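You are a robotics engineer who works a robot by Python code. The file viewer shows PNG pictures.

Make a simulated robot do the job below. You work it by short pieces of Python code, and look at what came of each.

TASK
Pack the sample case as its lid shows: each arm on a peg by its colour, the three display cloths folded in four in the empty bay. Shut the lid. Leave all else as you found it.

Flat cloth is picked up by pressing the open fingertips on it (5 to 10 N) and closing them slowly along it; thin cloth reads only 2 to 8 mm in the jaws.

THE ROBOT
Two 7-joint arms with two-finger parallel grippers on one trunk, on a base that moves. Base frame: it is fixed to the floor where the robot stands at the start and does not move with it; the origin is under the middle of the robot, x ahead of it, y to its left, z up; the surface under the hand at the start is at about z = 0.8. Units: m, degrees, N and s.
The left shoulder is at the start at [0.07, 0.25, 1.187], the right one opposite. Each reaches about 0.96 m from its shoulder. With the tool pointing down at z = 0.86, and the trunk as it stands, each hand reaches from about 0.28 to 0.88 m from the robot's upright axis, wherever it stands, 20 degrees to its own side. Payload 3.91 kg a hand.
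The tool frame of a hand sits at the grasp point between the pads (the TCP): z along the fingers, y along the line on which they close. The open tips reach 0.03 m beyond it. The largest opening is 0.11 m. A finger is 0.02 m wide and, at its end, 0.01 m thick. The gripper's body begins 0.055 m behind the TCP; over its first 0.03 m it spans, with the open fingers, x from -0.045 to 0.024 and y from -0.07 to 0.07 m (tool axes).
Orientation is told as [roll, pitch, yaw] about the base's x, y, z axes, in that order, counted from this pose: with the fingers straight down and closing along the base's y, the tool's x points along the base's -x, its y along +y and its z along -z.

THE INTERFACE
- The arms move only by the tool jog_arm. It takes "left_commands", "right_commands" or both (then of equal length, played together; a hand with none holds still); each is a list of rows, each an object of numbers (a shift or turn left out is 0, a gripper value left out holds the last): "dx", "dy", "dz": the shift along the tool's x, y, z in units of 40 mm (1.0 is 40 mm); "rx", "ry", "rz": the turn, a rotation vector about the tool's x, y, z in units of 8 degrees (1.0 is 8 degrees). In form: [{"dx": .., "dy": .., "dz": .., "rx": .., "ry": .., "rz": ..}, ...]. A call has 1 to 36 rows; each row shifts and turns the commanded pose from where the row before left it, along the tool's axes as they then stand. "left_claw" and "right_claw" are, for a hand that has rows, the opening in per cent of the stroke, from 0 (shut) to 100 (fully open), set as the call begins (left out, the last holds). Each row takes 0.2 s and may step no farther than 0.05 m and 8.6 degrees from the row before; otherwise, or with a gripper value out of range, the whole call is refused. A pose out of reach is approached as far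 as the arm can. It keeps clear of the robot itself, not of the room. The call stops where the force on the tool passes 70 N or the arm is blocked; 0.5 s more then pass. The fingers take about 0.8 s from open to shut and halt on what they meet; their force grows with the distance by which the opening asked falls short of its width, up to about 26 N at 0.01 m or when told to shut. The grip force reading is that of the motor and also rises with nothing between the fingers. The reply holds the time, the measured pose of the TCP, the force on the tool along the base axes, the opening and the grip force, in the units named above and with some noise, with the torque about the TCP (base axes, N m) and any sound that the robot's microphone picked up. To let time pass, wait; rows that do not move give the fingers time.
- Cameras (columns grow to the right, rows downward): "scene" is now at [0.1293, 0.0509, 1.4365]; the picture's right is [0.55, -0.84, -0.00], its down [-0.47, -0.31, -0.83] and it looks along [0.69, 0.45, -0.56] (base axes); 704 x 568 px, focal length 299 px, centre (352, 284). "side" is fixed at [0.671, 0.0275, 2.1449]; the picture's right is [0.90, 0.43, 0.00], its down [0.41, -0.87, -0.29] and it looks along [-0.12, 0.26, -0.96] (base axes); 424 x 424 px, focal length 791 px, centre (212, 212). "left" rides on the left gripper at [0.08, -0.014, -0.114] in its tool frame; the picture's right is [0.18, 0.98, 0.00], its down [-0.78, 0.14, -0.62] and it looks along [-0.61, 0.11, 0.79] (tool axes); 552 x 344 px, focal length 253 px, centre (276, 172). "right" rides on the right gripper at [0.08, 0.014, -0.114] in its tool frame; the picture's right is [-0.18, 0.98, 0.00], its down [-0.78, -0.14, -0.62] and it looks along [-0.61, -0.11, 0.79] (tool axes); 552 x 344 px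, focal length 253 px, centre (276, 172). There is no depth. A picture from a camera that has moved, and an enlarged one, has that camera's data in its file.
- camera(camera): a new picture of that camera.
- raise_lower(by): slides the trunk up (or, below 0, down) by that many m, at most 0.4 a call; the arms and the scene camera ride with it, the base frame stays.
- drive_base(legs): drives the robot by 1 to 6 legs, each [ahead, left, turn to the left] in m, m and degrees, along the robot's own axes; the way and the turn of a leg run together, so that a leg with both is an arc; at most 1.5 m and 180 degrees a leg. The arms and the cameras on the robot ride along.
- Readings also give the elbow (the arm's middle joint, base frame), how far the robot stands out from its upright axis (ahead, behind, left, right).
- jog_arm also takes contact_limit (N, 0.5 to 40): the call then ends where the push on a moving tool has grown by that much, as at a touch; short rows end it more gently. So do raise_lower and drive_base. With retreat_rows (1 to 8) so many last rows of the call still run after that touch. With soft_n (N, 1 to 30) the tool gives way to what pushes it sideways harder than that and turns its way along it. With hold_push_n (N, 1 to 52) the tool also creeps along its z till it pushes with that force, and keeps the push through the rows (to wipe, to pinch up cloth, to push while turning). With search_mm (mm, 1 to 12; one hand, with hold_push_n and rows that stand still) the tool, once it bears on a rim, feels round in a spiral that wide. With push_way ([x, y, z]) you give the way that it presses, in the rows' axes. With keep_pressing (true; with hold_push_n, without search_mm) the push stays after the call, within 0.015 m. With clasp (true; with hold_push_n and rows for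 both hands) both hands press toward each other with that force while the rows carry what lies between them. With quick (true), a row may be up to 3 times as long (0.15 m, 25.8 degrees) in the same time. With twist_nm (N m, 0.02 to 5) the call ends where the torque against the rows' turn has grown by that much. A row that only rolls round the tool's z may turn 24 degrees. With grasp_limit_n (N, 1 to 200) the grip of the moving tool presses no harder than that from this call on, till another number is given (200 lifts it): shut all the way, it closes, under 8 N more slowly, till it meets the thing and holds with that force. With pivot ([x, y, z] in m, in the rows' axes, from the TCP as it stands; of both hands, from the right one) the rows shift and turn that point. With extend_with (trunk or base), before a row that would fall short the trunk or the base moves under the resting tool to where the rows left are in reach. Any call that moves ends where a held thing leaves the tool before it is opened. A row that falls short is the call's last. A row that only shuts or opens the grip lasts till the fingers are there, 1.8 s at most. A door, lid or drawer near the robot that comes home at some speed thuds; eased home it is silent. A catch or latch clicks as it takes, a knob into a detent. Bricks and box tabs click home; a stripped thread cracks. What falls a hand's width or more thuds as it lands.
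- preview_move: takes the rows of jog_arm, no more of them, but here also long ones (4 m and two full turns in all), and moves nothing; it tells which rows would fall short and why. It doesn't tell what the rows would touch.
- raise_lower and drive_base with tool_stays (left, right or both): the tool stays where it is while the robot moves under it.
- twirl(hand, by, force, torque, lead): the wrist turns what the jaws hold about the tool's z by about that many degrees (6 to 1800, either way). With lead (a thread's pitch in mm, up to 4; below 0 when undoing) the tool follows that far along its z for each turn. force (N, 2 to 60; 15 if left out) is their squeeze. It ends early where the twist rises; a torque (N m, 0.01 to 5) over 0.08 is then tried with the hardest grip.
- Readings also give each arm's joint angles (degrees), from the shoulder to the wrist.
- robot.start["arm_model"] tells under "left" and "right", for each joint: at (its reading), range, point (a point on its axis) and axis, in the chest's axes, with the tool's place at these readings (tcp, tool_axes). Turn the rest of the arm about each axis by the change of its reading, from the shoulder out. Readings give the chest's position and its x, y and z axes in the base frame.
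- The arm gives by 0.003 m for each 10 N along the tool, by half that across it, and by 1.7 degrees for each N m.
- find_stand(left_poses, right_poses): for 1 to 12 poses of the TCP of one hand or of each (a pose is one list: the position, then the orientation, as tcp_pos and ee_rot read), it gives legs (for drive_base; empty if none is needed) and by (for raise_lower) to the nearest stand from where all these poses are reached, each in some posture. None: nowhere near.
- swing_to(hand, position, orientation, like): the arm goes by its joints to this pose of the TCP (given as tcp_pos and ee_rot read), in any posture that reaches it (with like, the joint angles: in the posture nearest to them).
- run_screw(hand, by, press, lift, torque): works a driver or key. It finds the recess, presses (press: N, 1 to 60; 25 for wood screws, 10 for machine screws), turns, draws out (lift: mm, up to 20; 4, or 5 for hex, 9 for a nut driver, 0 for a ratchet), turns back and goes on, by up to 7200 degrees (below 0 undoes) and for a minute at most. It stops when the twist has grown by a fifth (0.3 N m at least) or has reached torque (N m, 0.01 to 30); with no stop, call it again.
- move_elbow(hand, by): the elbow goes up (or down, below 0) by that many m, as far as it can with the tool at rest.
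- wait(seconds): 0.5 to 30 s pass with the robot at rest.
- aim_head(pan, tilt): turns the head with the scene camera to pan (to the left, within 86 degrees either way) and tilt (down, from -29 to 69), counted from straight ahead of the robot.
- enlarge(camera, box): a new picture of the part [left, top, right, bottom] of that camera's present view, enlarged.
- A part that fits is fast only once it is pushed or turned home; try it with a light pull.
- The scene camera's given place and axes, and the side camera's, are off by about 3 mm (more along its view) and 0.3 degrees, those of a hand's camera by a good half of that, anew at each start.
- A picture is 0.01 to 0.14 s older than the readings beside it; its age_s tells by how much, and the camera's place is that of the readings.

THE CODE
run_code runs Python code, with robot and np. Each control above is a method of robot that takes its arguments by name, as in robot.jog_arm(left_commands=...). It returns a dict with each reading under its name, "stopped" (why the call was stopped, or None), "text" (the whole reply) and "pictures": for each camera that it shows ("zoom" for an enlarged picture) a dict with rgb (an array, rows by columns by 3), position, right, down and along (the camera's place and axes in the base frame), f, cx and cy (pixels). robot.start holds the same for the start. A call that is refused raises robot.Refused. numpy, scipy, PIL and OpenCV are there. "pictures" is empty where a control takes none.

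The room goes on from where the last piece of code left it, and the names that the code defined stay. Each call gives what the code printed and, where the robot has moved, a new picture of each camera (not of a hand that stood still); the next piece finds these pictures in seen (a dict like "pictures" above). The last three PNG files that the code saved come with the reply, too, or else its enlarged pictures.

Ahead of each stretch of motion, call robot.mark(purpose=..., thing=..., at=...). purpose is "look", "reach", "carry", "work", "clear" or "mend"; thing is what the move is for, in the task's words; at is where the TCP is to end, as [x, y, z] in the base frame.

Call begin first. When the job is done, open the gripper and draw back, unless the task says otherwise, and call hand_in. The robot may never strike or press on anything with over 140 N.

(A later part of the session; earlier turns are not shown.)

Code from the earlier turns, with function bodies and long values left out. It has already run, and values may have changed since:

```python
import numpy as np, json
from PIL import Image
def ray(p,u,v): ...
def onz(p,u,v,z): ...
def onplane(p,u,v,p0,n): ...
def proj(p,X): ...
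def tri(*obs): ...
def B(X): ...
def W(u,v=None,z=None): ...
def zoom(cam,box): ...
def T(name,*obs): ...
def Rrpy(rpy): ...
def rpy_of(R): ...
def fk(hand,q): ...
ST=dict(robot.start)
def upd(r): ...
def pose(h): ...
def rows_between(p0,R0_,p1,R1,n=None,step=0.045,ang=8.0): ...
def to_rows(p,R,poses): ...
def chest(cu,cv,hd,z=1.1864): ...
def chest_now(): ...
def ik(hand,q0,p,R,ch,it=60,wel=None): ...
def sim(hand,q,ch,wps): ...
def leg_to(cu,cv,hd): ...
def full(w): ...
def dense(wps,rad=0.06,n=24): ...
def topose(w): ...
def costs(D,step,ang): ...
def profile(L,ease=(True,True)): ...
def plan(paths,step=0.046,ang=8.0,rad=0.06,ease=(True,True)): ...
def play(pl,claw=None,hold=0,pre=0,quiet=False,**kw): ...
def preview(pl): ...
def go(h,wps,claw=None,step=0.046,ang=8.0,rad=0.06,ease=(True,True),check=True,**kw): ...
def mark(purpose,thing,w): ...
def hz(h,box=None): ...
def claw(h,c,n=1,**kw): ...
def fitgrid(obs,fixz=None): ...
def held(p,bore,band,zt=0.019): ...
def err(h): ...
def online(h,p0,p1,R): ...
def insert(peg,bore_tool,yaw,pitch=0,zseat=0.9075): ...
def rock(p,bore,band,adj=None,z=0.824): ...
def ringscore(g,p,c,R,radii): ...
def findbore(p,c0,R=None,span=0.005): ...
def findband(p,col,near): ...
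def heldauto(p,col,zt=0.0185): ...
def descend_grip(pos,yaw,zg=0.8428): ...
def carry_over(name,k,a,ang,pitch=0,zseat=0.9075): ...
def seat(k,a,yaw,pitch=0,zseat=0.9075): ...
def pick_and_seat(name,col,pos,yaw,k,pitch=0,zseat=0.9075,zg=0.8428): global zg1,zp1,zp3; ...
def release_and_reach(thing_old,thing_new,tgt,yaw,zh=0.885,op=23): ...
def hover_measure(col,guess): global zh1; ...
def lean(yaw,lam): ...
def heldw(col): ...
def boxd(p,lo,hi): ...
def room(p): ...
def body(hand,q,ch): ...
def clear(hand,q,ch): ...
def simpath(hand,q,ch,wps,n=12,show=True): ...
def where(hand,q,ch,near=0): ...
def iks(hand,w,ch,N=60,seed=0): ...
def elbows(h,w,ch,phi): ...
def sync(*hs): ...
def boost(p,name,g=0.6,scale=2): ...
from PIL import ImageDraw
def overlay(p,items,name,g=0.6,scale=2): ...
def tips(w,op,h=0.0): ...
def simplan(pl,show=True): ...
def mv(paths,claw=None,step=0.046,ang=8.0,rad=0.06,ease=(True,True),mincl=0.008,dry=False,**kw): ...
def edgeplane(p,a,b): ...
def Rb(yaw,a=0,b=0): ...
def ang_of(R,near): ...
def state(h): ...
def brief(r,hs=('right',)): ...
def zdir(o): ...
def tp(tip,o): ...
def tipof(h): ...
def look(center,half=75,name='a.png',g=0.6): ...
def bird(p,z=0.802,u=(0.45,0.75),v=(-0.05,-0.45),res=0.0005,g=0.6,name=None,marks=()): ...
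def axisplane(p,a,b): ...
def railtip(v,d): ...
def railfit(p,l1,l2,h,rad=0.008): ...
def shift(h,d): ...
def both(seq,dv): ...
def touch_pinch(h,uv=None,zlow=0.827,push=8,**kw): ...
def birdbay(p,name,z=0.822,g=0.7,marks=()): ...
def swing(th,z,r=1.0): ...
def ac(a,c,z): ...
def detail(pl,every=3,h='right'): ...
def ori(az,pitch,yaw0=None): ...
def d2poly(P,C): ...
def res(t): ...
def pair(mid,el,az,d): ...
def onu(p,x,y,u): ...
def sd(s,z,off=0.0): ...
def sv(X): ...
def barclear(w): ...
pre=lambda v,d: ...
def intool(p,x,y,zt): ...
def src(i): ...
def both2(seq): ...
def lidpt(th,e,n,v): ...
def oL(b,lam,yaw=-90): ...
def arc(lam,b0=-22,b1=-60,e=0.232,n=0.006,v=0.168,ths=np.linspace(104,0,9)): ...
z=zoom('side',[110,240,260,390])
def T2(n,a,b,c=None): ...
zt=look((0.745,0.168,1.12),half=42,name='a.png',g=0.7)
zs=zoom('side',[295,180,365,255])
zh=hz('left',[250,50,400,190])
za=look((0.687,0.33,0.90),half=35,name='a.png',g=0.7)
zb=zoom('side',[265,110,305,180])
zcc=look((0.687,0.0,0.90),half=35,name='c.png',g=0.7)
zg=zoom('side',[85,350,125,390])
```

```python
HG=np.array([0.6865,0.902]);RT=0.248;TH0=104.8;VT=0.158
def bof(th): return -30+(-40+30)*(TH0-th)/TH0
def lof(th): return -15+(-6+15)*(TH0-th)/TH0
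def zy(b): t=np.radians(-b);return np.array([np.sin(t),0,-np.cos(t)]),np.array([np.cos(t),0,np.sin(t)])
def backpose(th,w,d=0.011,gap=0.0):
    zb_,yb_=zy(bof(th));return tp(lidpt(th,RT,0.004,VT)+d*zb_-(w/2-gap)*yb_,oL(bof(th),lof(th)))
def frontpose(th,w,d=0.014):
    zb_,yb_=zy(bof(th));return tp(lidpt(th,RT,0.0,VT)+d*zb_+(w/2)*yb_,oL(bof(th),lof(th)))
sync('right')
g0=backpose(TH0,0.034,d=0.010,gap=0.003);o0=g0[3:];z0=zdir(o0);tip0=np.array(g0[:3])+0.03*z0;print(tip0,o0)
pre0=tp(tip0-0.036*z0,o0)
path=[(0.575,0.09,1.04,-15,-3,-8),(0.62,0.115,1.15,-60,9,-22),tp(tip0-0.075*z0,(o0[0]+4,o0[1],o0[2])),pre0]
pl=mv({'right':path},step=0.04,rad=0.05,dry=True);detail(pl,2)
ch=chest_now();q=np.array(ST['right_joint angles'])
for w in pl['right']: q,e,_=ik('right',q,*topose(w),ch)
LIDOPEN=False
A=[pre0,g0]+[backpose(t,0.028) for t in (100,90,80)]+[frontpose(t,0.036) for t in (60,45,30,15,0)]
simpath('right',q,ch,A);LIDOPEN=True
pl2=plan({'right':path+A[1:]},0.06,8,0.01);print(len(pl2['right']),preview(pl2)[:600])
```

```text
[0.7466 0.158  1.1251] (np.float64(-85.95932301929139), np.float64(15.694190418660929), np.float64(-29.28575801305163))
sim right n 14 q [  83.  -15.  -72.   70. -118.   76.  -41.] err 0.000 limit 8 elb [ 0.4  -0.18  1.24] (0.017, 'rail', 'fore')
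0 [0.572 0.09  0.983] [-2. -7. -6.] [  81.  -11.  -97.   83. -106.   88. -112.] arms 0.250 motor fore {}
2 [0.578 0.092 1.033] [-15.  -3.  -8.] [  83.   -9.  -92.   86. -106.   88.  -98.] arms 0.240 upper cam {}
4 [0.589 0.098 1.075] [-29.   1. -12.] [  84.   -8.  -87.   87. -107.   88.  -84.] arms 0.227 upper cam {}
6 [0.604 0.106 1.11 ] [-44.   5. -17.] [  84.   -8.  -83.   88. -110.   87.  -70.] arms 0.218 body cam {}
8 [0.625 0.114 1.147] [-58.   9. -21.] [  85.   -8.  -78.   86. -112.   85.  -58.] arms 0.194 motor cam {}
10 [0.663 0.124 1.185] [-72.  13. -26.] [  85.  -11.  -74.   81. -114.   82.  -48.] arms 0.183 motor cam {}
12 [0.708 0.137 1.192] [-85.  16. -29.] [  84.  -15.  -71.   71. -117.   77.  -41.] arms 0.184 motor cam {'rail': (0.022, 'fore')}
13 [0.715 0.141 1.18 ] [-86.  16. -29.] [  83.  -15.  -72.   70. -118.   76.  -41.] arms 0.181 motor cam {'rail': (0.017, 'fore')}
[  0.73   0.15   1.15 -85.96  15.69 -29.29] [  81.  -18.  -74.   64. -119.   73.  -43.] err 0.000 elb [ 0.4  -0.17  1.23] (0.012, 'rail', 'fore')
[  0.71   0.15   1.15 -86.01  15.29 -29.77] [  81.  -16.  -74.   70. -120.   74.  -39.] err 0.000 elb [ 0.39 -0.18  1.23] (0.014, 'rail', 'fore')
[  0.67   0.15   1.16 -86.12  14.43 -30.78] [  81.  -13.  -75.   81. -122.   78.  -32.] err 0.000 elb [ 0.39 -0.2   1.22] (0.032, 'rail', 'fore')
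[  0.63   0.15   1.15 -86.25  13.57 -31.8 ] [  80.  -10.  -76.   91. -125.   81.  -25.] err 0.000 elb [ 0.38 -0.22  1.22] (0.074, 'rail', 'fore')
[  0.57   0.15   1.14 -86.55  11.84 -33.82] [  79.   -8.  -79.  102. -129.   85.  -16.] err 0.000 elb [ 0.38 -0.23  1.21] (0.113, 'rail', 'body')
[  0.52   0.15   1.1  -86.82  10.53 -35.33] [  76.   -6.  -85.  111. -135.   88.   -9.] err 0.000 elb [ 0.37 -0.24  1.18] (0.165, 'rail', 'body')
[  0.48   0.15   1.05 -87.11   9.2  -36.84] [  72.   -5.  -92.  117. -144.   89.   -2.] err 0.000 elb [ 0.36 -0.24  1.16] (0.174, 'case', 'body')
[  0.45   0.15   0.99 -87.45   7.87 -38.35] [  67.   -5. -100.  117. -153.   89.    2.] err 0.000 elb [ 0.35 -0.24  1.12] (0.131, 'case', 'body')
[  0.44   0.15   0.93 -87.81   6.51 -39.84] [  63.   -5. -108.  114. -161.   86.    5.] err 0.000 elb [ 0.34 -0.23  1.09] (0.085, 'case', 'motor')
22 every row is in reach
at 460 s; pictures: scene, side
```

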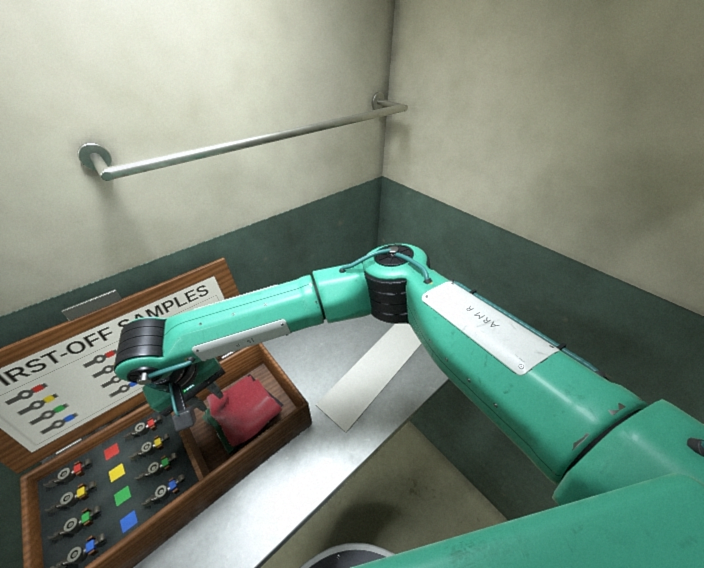

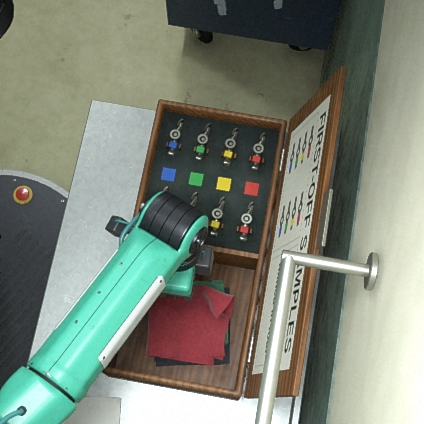

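```python
VT=0.172
def bof(th): return -35+(-39+35)*(TH0-th)/TH0
def lof(th): return -14+(-5+14)*(TH0-th)/TH0
g0=backpose(TH0,0.037,d=0.010,gap=0.003);o0=g0[3:];z0=zdir(o0);tip0=np.array(g0[:3])+0.03*z0;print(tip0,o0)
pre0=tp(tip0-0.034*z0,o0)
path=[(0.575,0.09,1.04,-15,-3,-9),(0.615,0.122,1.15,-60,8,-26),tp(tip0-0.075*z0,(o0[0]+4,o0[1],o0[2])),pre0]
pl=mv({'right':path},step=0.04,rad=0.05,dry=True);detail(pl,2)
ch=chest_now();q=np.array(ST['right_joint angles'])
for w in pl['right']: q,e,_=ik('right',q,*topose(w),ch)
LIDOPEN=False
A=[pre0,g0]+[backpose(t,0.031) for t in (100,90,80)]+[frontpose(t,0.037) for t in (60,45,30,15,0)]
simpath('right',q,ch,A);LIDOPEN=True
pl2=plan({'right':path+A[1:]},0.06,8,0.01);print(len(pl2['right']),preview(pl2)[:600])
# fingertip clearance to lid and tab along the approach
for w in pl['right'][-7:]:
    P,R=topose(w);pts=np.array([[x,y,0.03] for x in(-0.01,0.01) for y in(-0.029,-0.0185,0.0185,0.029)]);Q=B(P+pts@R.T);print(np.round(w[:3],3),{k:round(float(v.min()),4) for k,v in room(Q).items() if k in('lid','bwall')})
```

```text
[0.7468 0.172  1.1237] (np.float64(-85.56593694125499), np.float64(14.894446898104258), np.float64(-34.264517726907194))
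sim right n 15 q [  82.  -16.  -73.   73. -124.   74.  -37.] err 0.000 limit 7 elb [ 0.4  -0.18  1.23] (0.041, 'rail', 'fore')
0 [0.572 0.09  0.982] [-1. -7. -6.] [  81.  -11.  -97.   83. -107.   88. -112.] arms 0.250 motor fore {}
2 [0.577 0.092 1.029] [-14.  -4.  -9.] [  83.   -9.  -92.   86. -107.   88.  -99.] arms 0.241 upper cam {}
4 [0.586 0.099 1.069] [-27.  -0. -14.] [  84.   -8.  -88.   89. -109.   88.  -85.] arms 0.224 upper cam {}
6 [0.598 0.108 1.102] [-40.   3. -19.] [  84.   -8.  -84.   90. -112.   86.  -72.] arms 0.218 upper cam {}
8 [0.613 0.118 1.135] [-54.   7. -24.] [  84.   -8.  -81.   90. -115.   85.  -59.] arms 0.197 body cam {}
10 [0.64  0.13  1.168] [-67.  10. -29.] [  84.  -10.  -77.   87. -118.   83.  -48.] arms 0.174 motor cam {}
12 [0.685 0.146 1.194] [-80.  14. -33.] [  84.  -13.  -73.   79. -122.   78.  -40.] arms 0.164 motor cam {}
14 [0.711 0.157 1.175] [-86.  15. -34.] [  82.  -16.  -73.   73. -124.   74.  -37.] arms 0.159 motor cam {}
[  0.73   0.16   1.15 -85.57  14.89 -34.26] [  80.  -18.  -75.   67. -125.   71.  -39.] err 0.000 elb [ 0.4  -0.16  1.22] (0.036, 'bwall', 'body')
[  0.71   0.16   1.15 -85.67  14.47 -34.49] [  80.  -17.  -75.   72. -126.   73.  -36.] err 0.000 elb [ 0.39 -0.17  1.22] (0.038, 'bwall', 'body')
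[  0.67   0.17   1.16 -85.9   13.57 -34.95] [  80.  -14.  -76.   83. -128.   77.  -29.] err 0.000 elb [ 0.39 -0.19  1.22] (0.056, 'rail', 'fore')
[  0.62   0.17   1.15 -86.14  12.68 -35.4 ] [  79.  -12.  -77.   92. -130.   81.  -23.] err 0.000 elb [ 0.39 -0.21  1.21] (0.094, 'rail', 'fore')
[  0.57   0.17   1.14 -86.62  10.88 -36.3 ] [  78.  -10.  -80.  102. -133.   87.  -15.] err 0.000 elb [ 0.38 -0.22  1.2 ] (0.126, 'rail', 'body')
[  0.52   0.17   1.1  -87.     9.52 -36.97] [  75.   -9.  -85.  110. -138.   90.   -8.] err 0.000 elb [ 0.37 -0.22  1.18] (0.174, 'rail', 'body')
[  0.48   0.17   1.05 -87.4    8.15 -37.62] [  71.   -8.  -92.  115. -145.   91.   -2.] err 0.000 elb [ 0.37 -0.22  1.15] (0.174, 'case', 'body')
[  0.45   0.17   0.99 -87.81   6.78 -38.26] [  67.   -8. -100.  115. -153.   91.    2.] err 0.000 elb [ 0.35 -0.22  1.12] (0.131, 'case', 'body')
[  0.44   0.17   0.93 -88.23   5.41 -38.89] [  62.   -7. -107.  112. -160.   87.    5.] err 0.000 elb [ 0.34 -0.22  1.09] (0.085, 'case', 'motor')
22 every row is in reach
[0.613 0.118 1.135] {'bwall': 0.1306, 'lid': 0.0884}
[0.624 0.124 1.151] {'bwall': 0.1177, 'lid': 0.0804}
[0.64  0.13  1.168] {'bwall': 0.1014, 'lid': 0.0691}
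[0.66  0.137 1.185] {'bwall': 0.08, 'lid': 0.0573}
[0.685 0.146 1.194] {'bwall': 0.0555, 'lid': 0.0489}
[0.704 0.153 1.185] {'bwall': 0.0362, 'lid': 0.0311}
[0.711 0.157 1.175] {'bwall': 0.029, 'lid': 0.019}
at 460 s; pictures: scene, side
```

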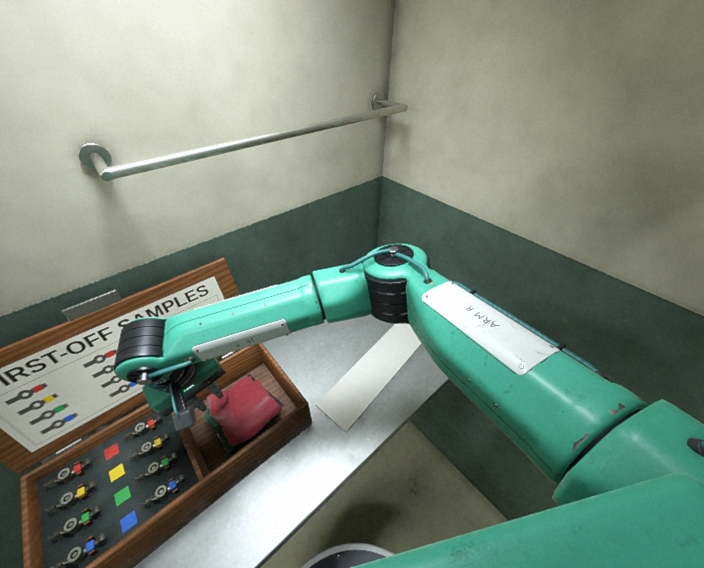

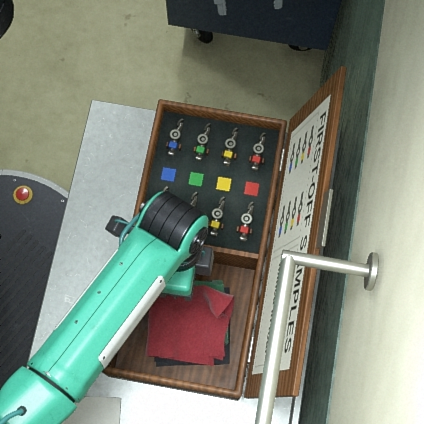

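```python
mark('reach','lid',g0)
r=mv({'right':path},claw={'right':34},step=0.04,rad=0.05)
Hr=hz('right');boost(Hr,'a.png',g=0.7,scale=2)
zc=look(sd(0,0.84),half=50,name='b.png',g=0.7)
zt=look((0.745,0.168,1.14),half=45,name='c.png',g=0.7)
```

```text
sim right n 15 q [  82.  -16.  -73.   73. -124.   74.  -37.] err 0.000 limit 7 elb [ 0.4  -0.18  1.23] (0.041, 'rail', 'fore')
right rows 15 err mm [ 0.6  0.8 -0.6] rot err [ 0.2  0.2 -0.2]
t 463.1 stopped None
right uvz [0.7117 0.1573 1.1739] ang [-85.3  15.1 -34.1] F [-0.3 -0.4  1.5] w 0.0372 gf 0.0 q [81.6, -15.8, -73.1, 73.6, -124.4, 74.5, -36.8] elb [ 0.396 -0.183  1.231]
at 463 s; pictures: scene, right, side, a.png, b.png, c.png
```

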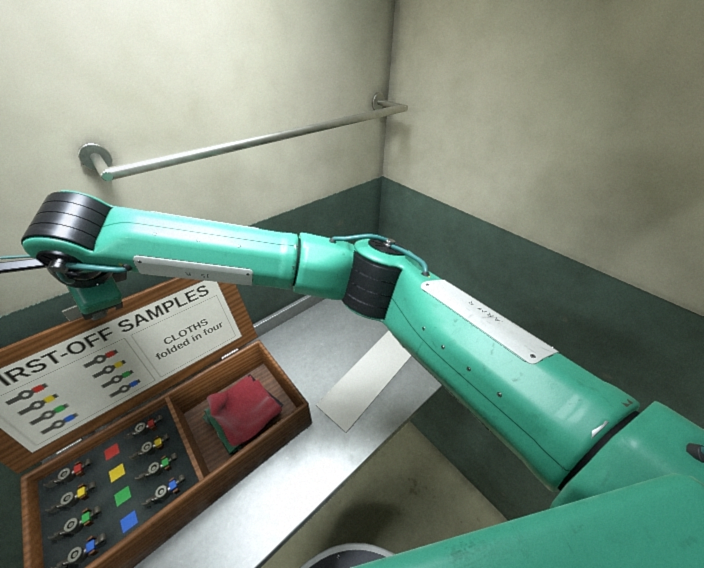

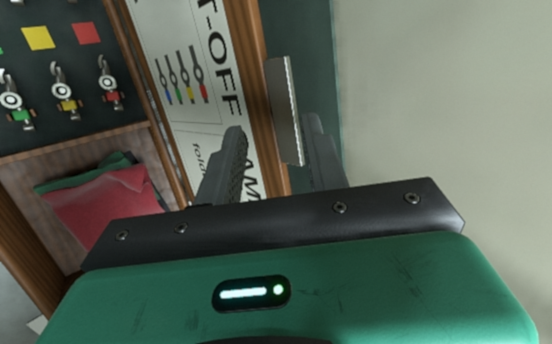

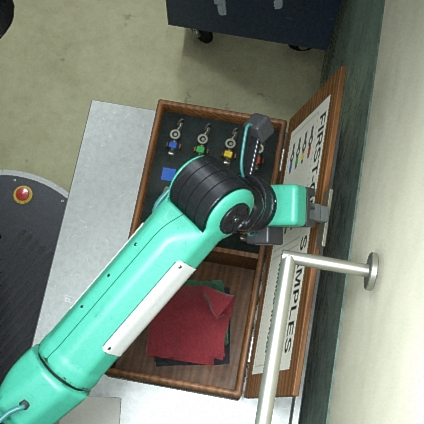

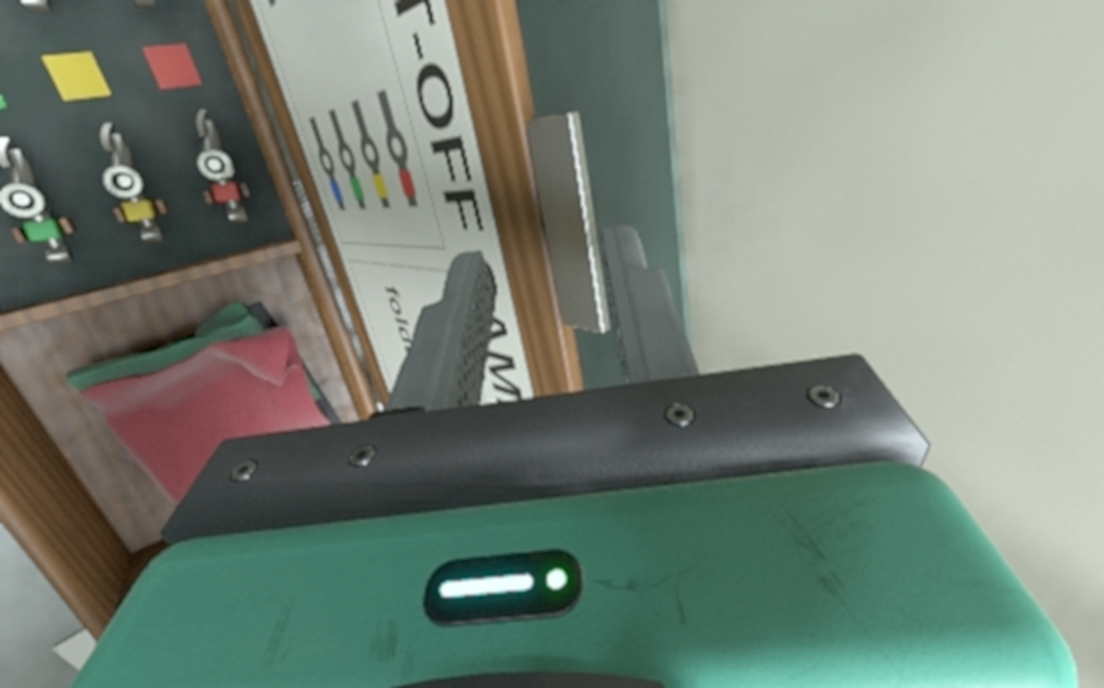

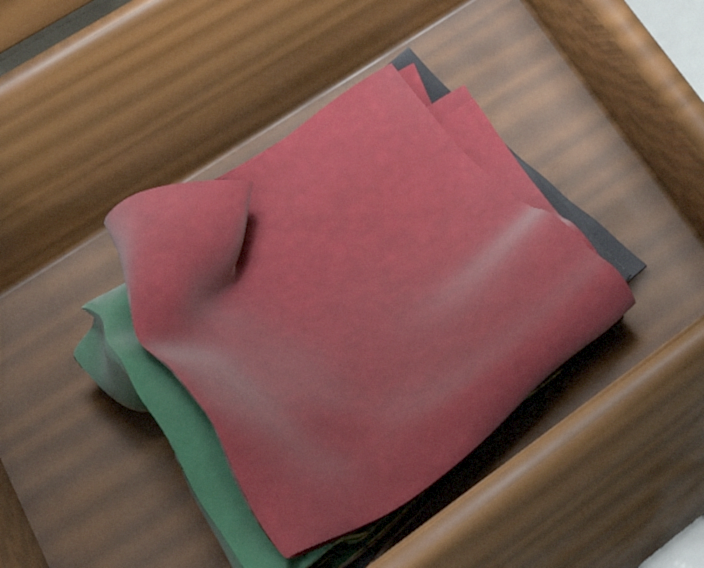

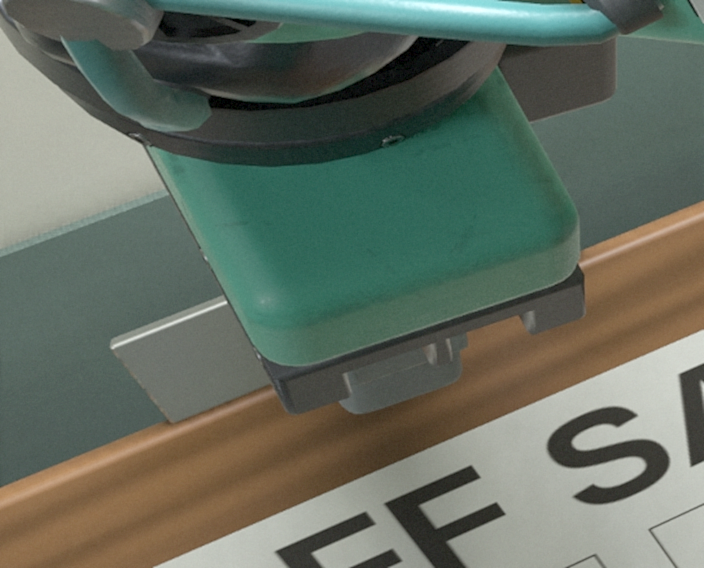

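```python
zr1=hz('right',[230,40,360,180]);boost(zr1,'a.png',g=0.7,scale=2)
im=Image.open('a.png');d=ImageDraw.Draw(im)
for e,n in((RT,0),(RT,0.004),(0.2276,0)):
    for v in(0.1305,0.2096):
        x,y=proj(zr1,W(*lidpt(TH0,e,n,v)))[0]*2;d.ellipse([x-4,y-4,x+4,y+4],outline=(255,0,255));print(e,n,v,round(x),round(y))
im.save('a.png')
zp=look((0.575,0.28,0.85),half=95,name='b.png',g=0.7)
zlid=look((0.72,0.20,1.0),half=130,name='c.png',g=0.8)
```

```text
0.248 0 0.1305 572 627
0.248 0 0.2096 491 74
0.248 0.004 0.1305 588 617
0.248 0.004 0.2096 511 71
0.2276 0 0.1305 476 609
0.2276 0 0.2096 384 96
Traceback (most recent call last):
  File "code205", line 8, in <module>
    zlid=look((0.72,0.20,1.0),half=130,name='c.png',g=0.8)
  File "code57", line 10, in look
    z=zoom('scene',[c[0]-half,c[1]-half*0.807,c[0]+half,c[1]+half*0.807]);boost(z,name,g=g,scale=1);return z
  File "code5", line 11, in zoom
    return robot.enlarge(camera=cam,box=[int(round(b)) for b in box])['pictures']['zoom']
           ~~~~~~~~~~~~~^^^^^^^^^^^^^^^^^^^^^^^^^^^^^^^^^^^^^^^^^^^^^
Refused: -13 is not a number from 0 to 704
at 463 s; pictures: a.png, b.png
```

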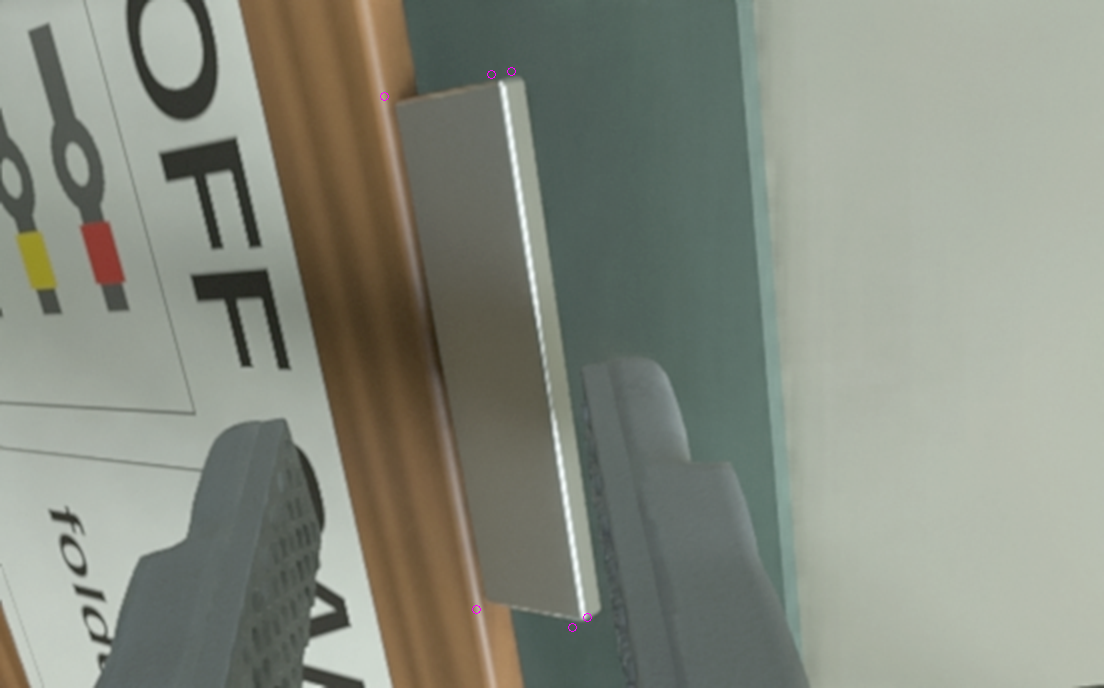

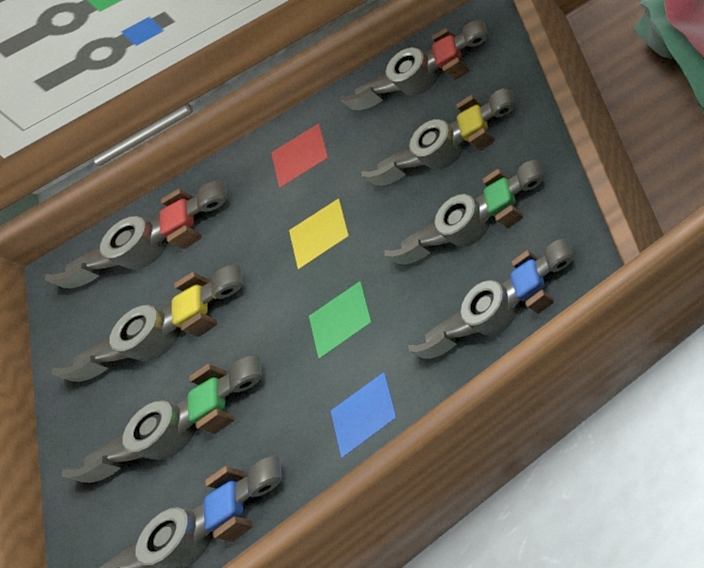

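```python
from scipy.optimize import least_squares
obs=[((RT,0,0.2096),(501,82)),((RT,0,0.1305),(582,620)),((0.2276,0,0.2096),(397,102)),((0.2276,0,0.1305),(487,601))]
f=lambda x: np.concatenate([proj(zr1,W(*(lidpt(TH0,*m)+x)))[0]*2-np.array(o) for m,o in obs])
s=least_squares(f,np.zeros(3));print(s.x,s.fun.round(1))
print('tab top via side+hand',B(tri((zr1,501/2,41),(zs,427/2,105/2))[0]),B(tri((zr1,291,310),(zs,336/2,742/2))[0]),lidpt(TH0,RT,0,0.17))
# hinge in the hand's frame
c=proj(Hr,W(0.6865,0.01,0.902))[0];zr2=hz('right',[c[0]-40,c[1]-40,c[0]+40,c[1]+10]);boost(zr2,'b.png',g=0.7,scale=2)
im=Image.open('b.png');d=ImageDraw.Draw(im)
for v in(0.029,-0.01):
    x,y=proj(zr2,W(0.6865,v,0.902))[0]*2;d.ellipse([x-5,y-5,x+5,y+5],outline=(255,0,255))
im.save('b.png')
# finger check
P,R=pose('right')
for y in(-0.0186,0.0186): print(proj(zr1,P+R@[0.01,y,0.03])[0]*2)
```

```text
[ 0.004  -0.001  -0.0034] [ 1.9 -0.6 -2.  -0.6  1.   0.2 -1.5  1.2]
tab top via side+hand [0.7493 0.2089 1.1451] [0.7507 0.1317 1.1433] [0.7499 0.17   1.1418]
[288.8243 416.3317]
[577.1415 368.4701]
at 463 s; pictures: b.png
```

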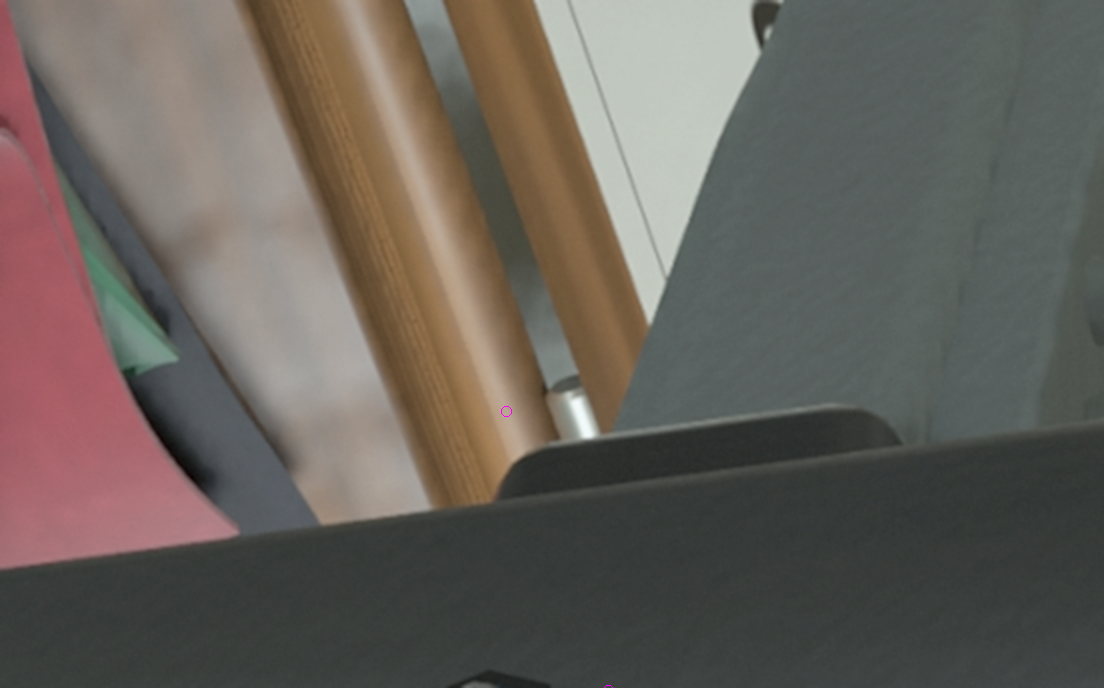

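```python
HG=np.array([0.6895,0.8995])
g0=backpose(TH0,0.037,d=0.010,gap=0.0028)
LIDOPEN=False
mark('reach','lid',g0)
r=mv({'right':[g0]},step=0.007,contact_limit=4,ease=(True,False));print(tipof('right'))
zr1=hz('right',[230,70,360,210]);boost(zr1,'a.png',g=0.7,scale=2)
if not r['stopped']:
    arcB=[backpose(t,0.032) for t in (103,98,93,88,83,78,73)]
    mark('work','lid',frontpose(0,0.037))
    r=mv({'right':arcB},claw={'right':29},step=0.011,rad=0.008,hold=2)
    Hr=hz('right');boost(Hr,'b.png',g=0.7,scale=2)
    zr2=hz('right',[210,70,340,210]);boost(zr2,'c.png',g=0.7,scale=2)
```

```text
sim right n 7 q [  80.  -19.  -75.   67. -125.   70.  -40.] err 0.000 limit 4 elb [ 0.4  -0.16  1.22] (0.033, 'bwall', 'body')
right rows 7 err mm [-0.6  1.  -0.3] rot err [ 0.2  0.1 -0.2]
t 465.0 stopped None
right uvz [0.7323 0.1658 1.1446] ang [-85.3  15.  -34.1] F [-0.2 -0.3  1.7] w 0.0372 gf 0.1 q [80.0, -18.2, -74.9, 67.8, -125.3, 70.6, -39.1] elb [ 0.396 -0.165  1.221]
[0.749  0.1731 1.1207]
sim right n 15 q [  78.  -10.  -79.   97. -132.   83.  -19.] err 0.000 limit 5 elb [ 0.38 -0.22  1.2 ] (0.038, 'bwall', 'body')
right rows 17 err mm [-0.6  0.8 -0.7] rot err [ 0.2  0.  -0.3]
t 468.5 stopped None
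right uvz [0.5964 0.1669 1.1425] ang [-85.9  12.1 -35.5] F [-0.8 -0.3  1.4] w 0.0327 gf 0.6 q [77.6, -10.5, -78.1, 97.6, -132.2, 84.3, -19.8] elb [ 0.383 -0.216  1.2  ]
at 469 s; pictures: scene, right, side, a.png, b.png, c.png
```

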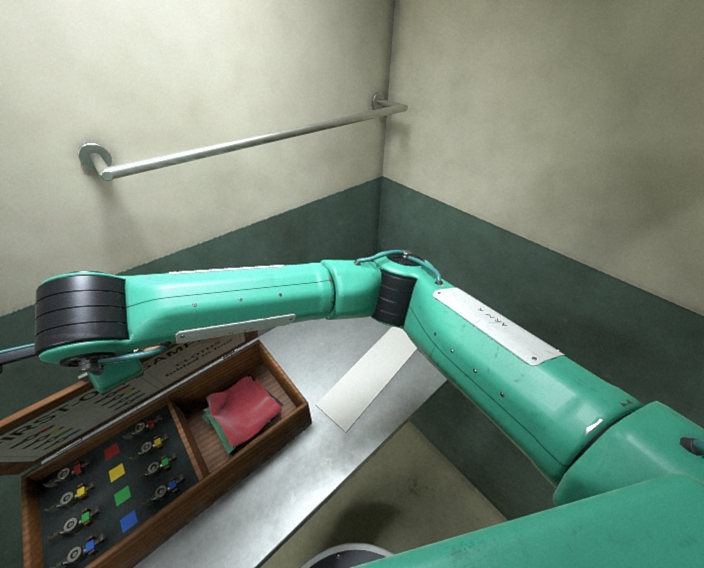

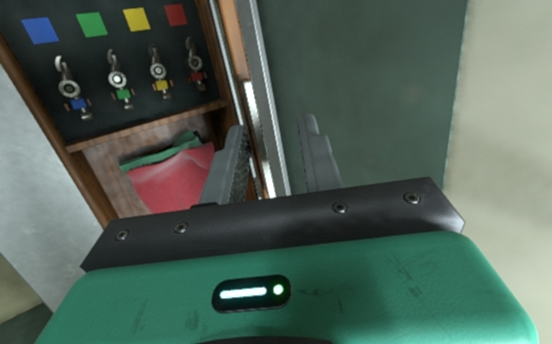

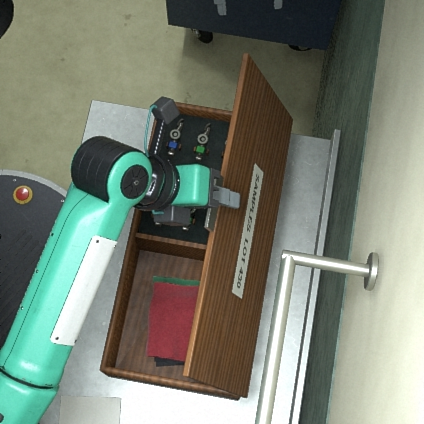

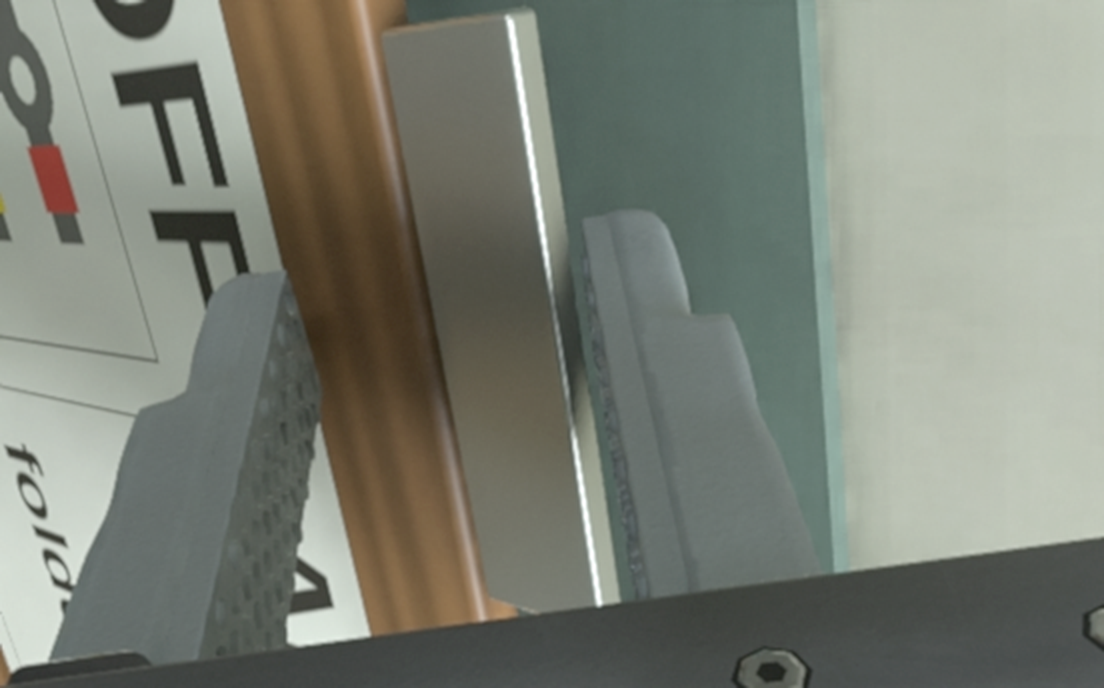

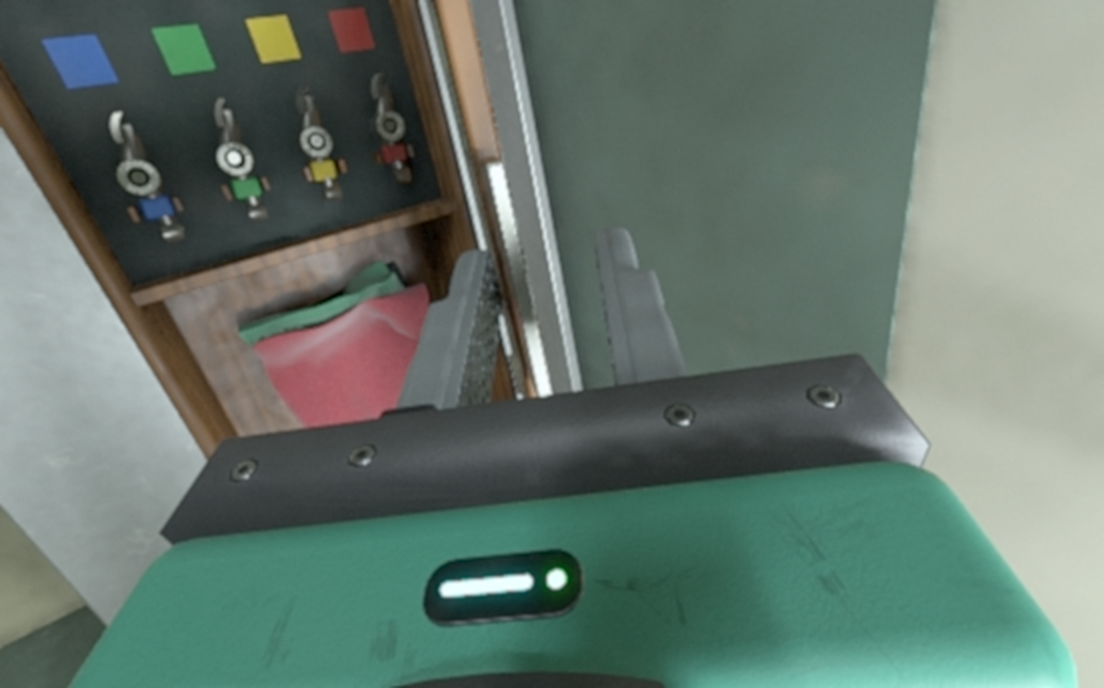

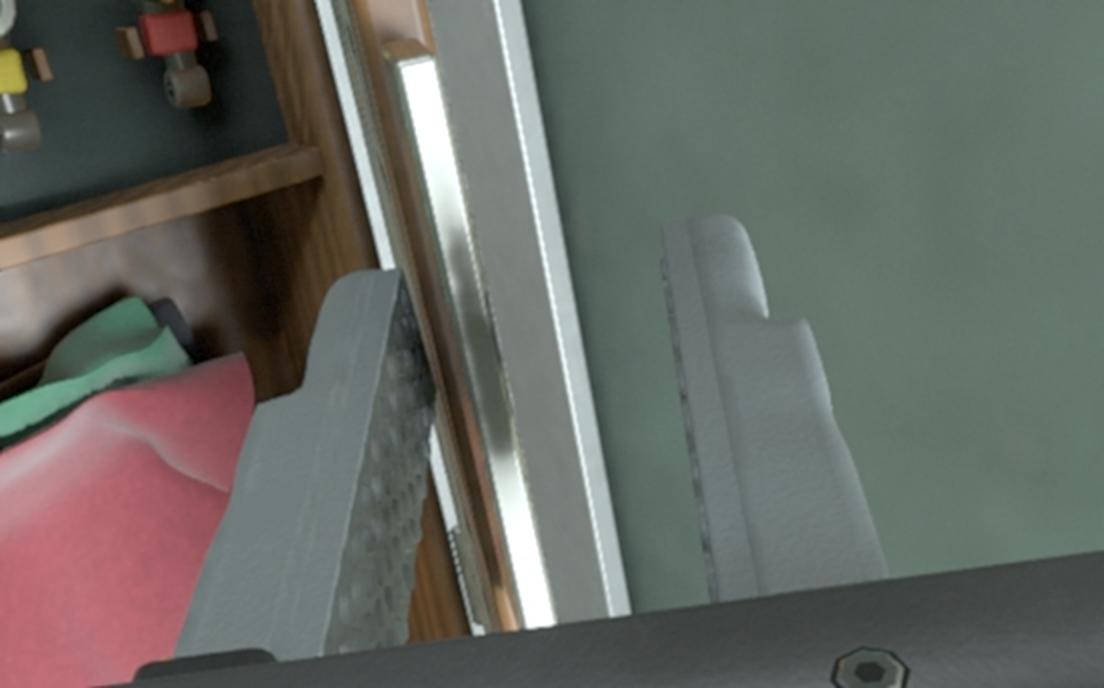

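```python
arcC=[frontpose(t,0.037,d=0.018-0.004*(65-t)/60) for t in (64,58,52,46,40,34,28,22,16,11,6)]
r=mv({'right':arcC},claw={'right':34},step=0.02,rad=0.012,hold=2)
Hr=hz('right');boost(Hr,'a.png',g=0.7,scale=2)
zr2=hz('right',[210,70,340,210]);boost(zr2,'b.png',g=0.7,scale=2)
Hl=hz('left');boost(Hl,'c.png',g=0.7,scale=2)
```

```text
sim right n 15 q [  63.   -7. -104.  113. -158.   89.    3.] err 0.000 limit 6 elb [ 0.34 -0.22  1.1 ] (0.102, 'case', 'motor')
right rows 17 err mm [-0.7 -0.7 -1. ] rot err [-0.1  0.2 -0. ]
t 472.0 stopped None
right uvz [0.4466 0.1684 0.9483] ang [-88.    6.1 -38.7] F [-1.5  0.3 -0.3] w 0.038 gf 1.3 q [63.4, -7.1, -104.8, 113.8, -157.8, 88.8, 3.7] elb [ 0.344 -0.221  1.099]
at 472 s; pictures: scene, right, side, a.png, b.png, c.png
```

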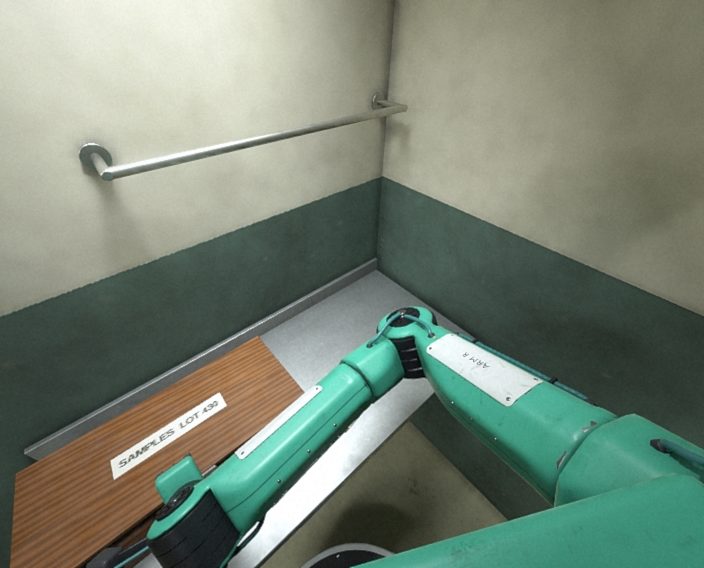

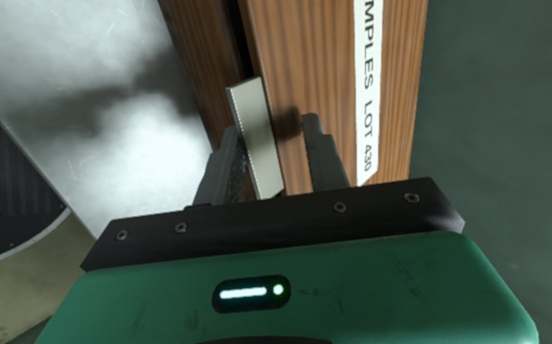

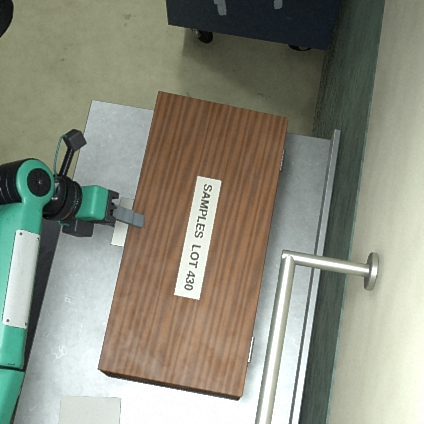

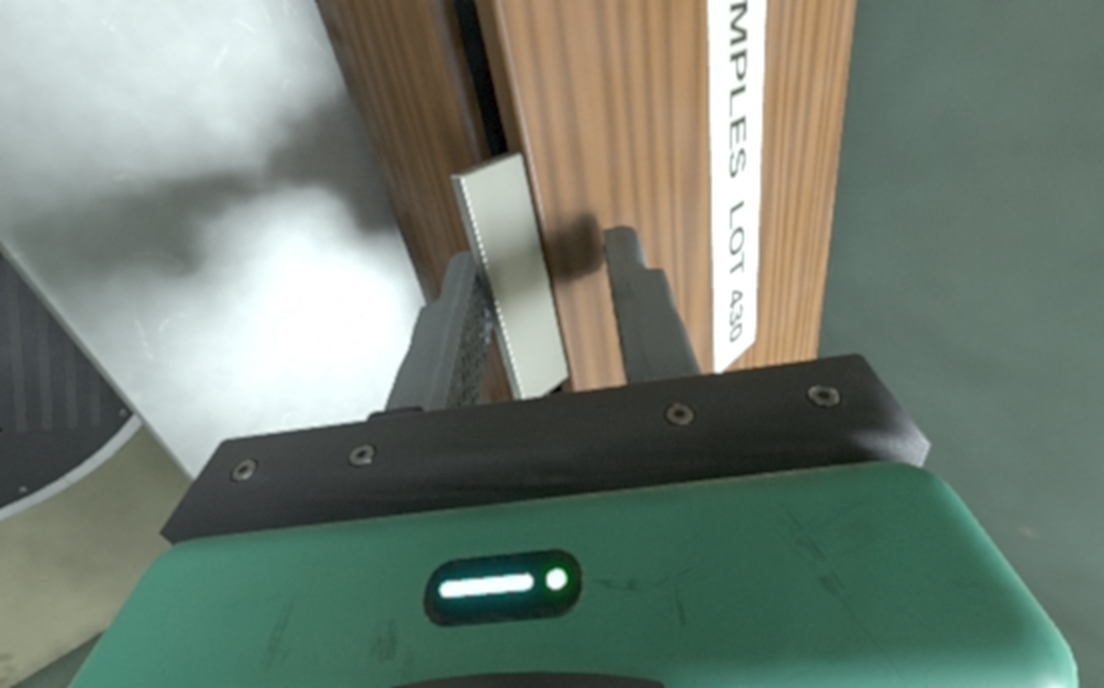

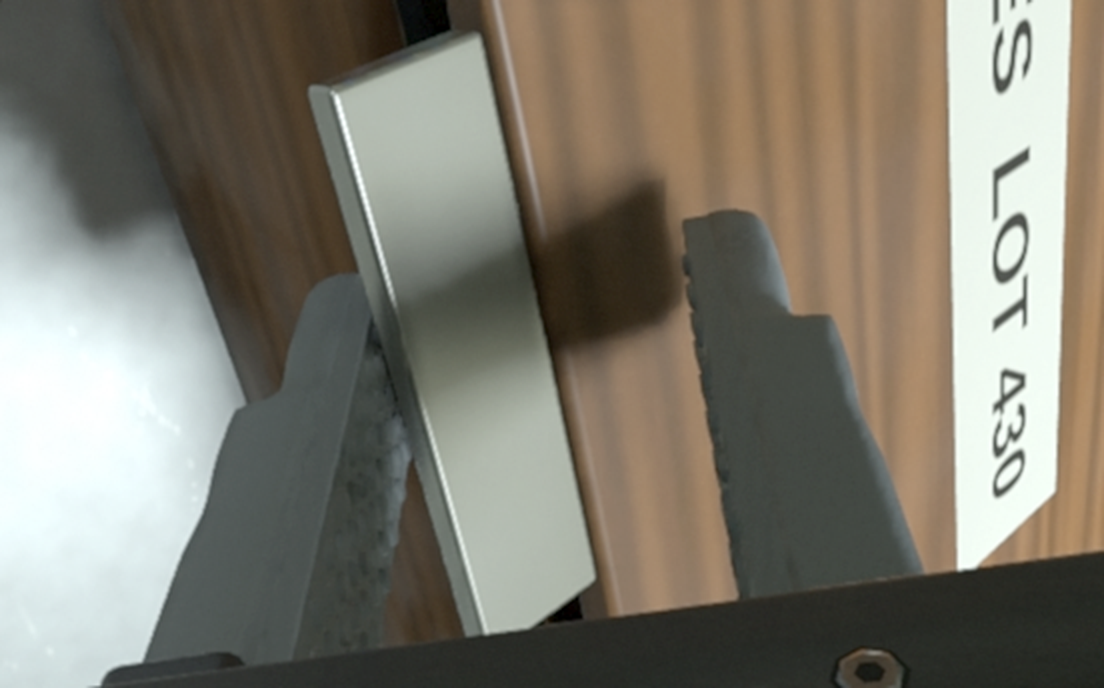

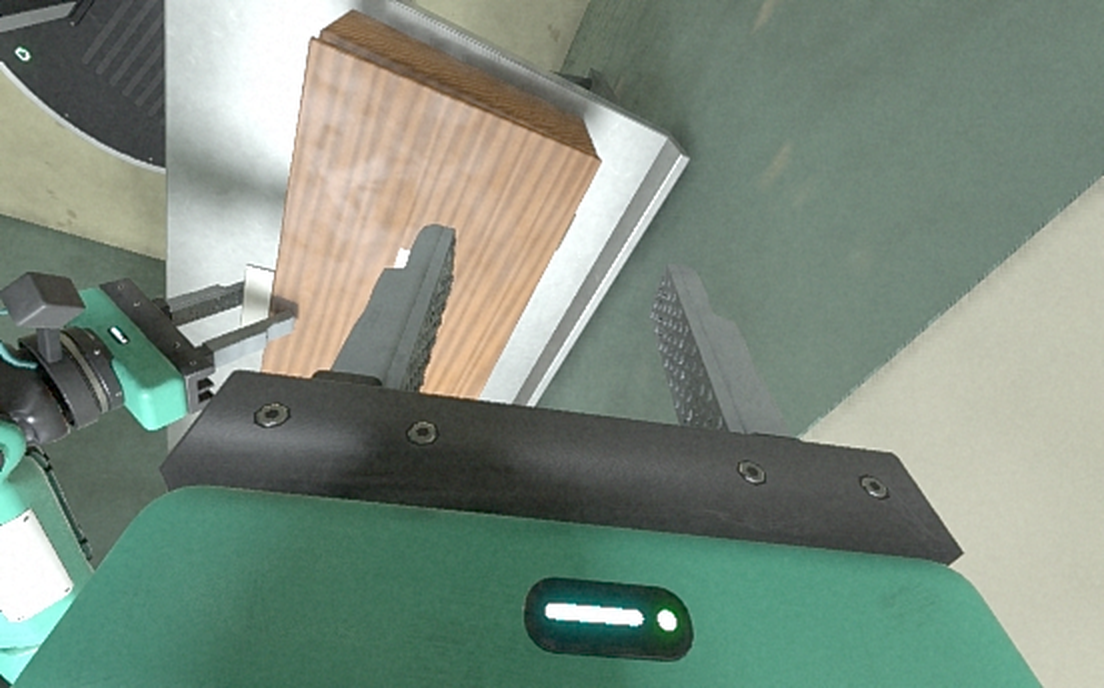

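```python
arcD=[frontpose(3,0.037,d=0.013),frontpose(0.3,0.037,d=0.012),frontpose(-1,0.037,d=0.008)]
r=mv({'right':arcD},step=0.004,rad=0.004,hold=2,contact_limit=6,ease=(False,True))
Hr=hz('right');boost(Hr,'a.png',g=0.7,scale=2)
zr2=hz('right',[190,30,320,170]);boost(zr2,'b.png',g=0.7,scale=2)
Hl=hz('left',[120,0,310,110]);boost(Hl,'c.png',g=0.7,scale=2)
```

```text
sim right n 8 q [  62.   -7. -107.  112. -160.   87.    5.] err 0.000 limit 4 elb [ 0.34 -0.22  1.09] (0.084, 'case', 'motor')
right rows 10 err mm [-0.1 -0.4 -0.3] rot err [ 0.2 -0.1 -0.1]
t 474.2 stopped None
right uvz [0.4421 0.1691 0.9235] ang [-88.2   5.2 -38.7] F [-0.  -0.5  1.5] w 0.0376 gf 0.0 q [61.7, -7.4, -107.5, 112.1, -160.0, 88.1, 4.8] elb [ 0.34  -0.217  1.088]
at 474 s; pictures: scene, right, side, a.png, b.png, c.png
```

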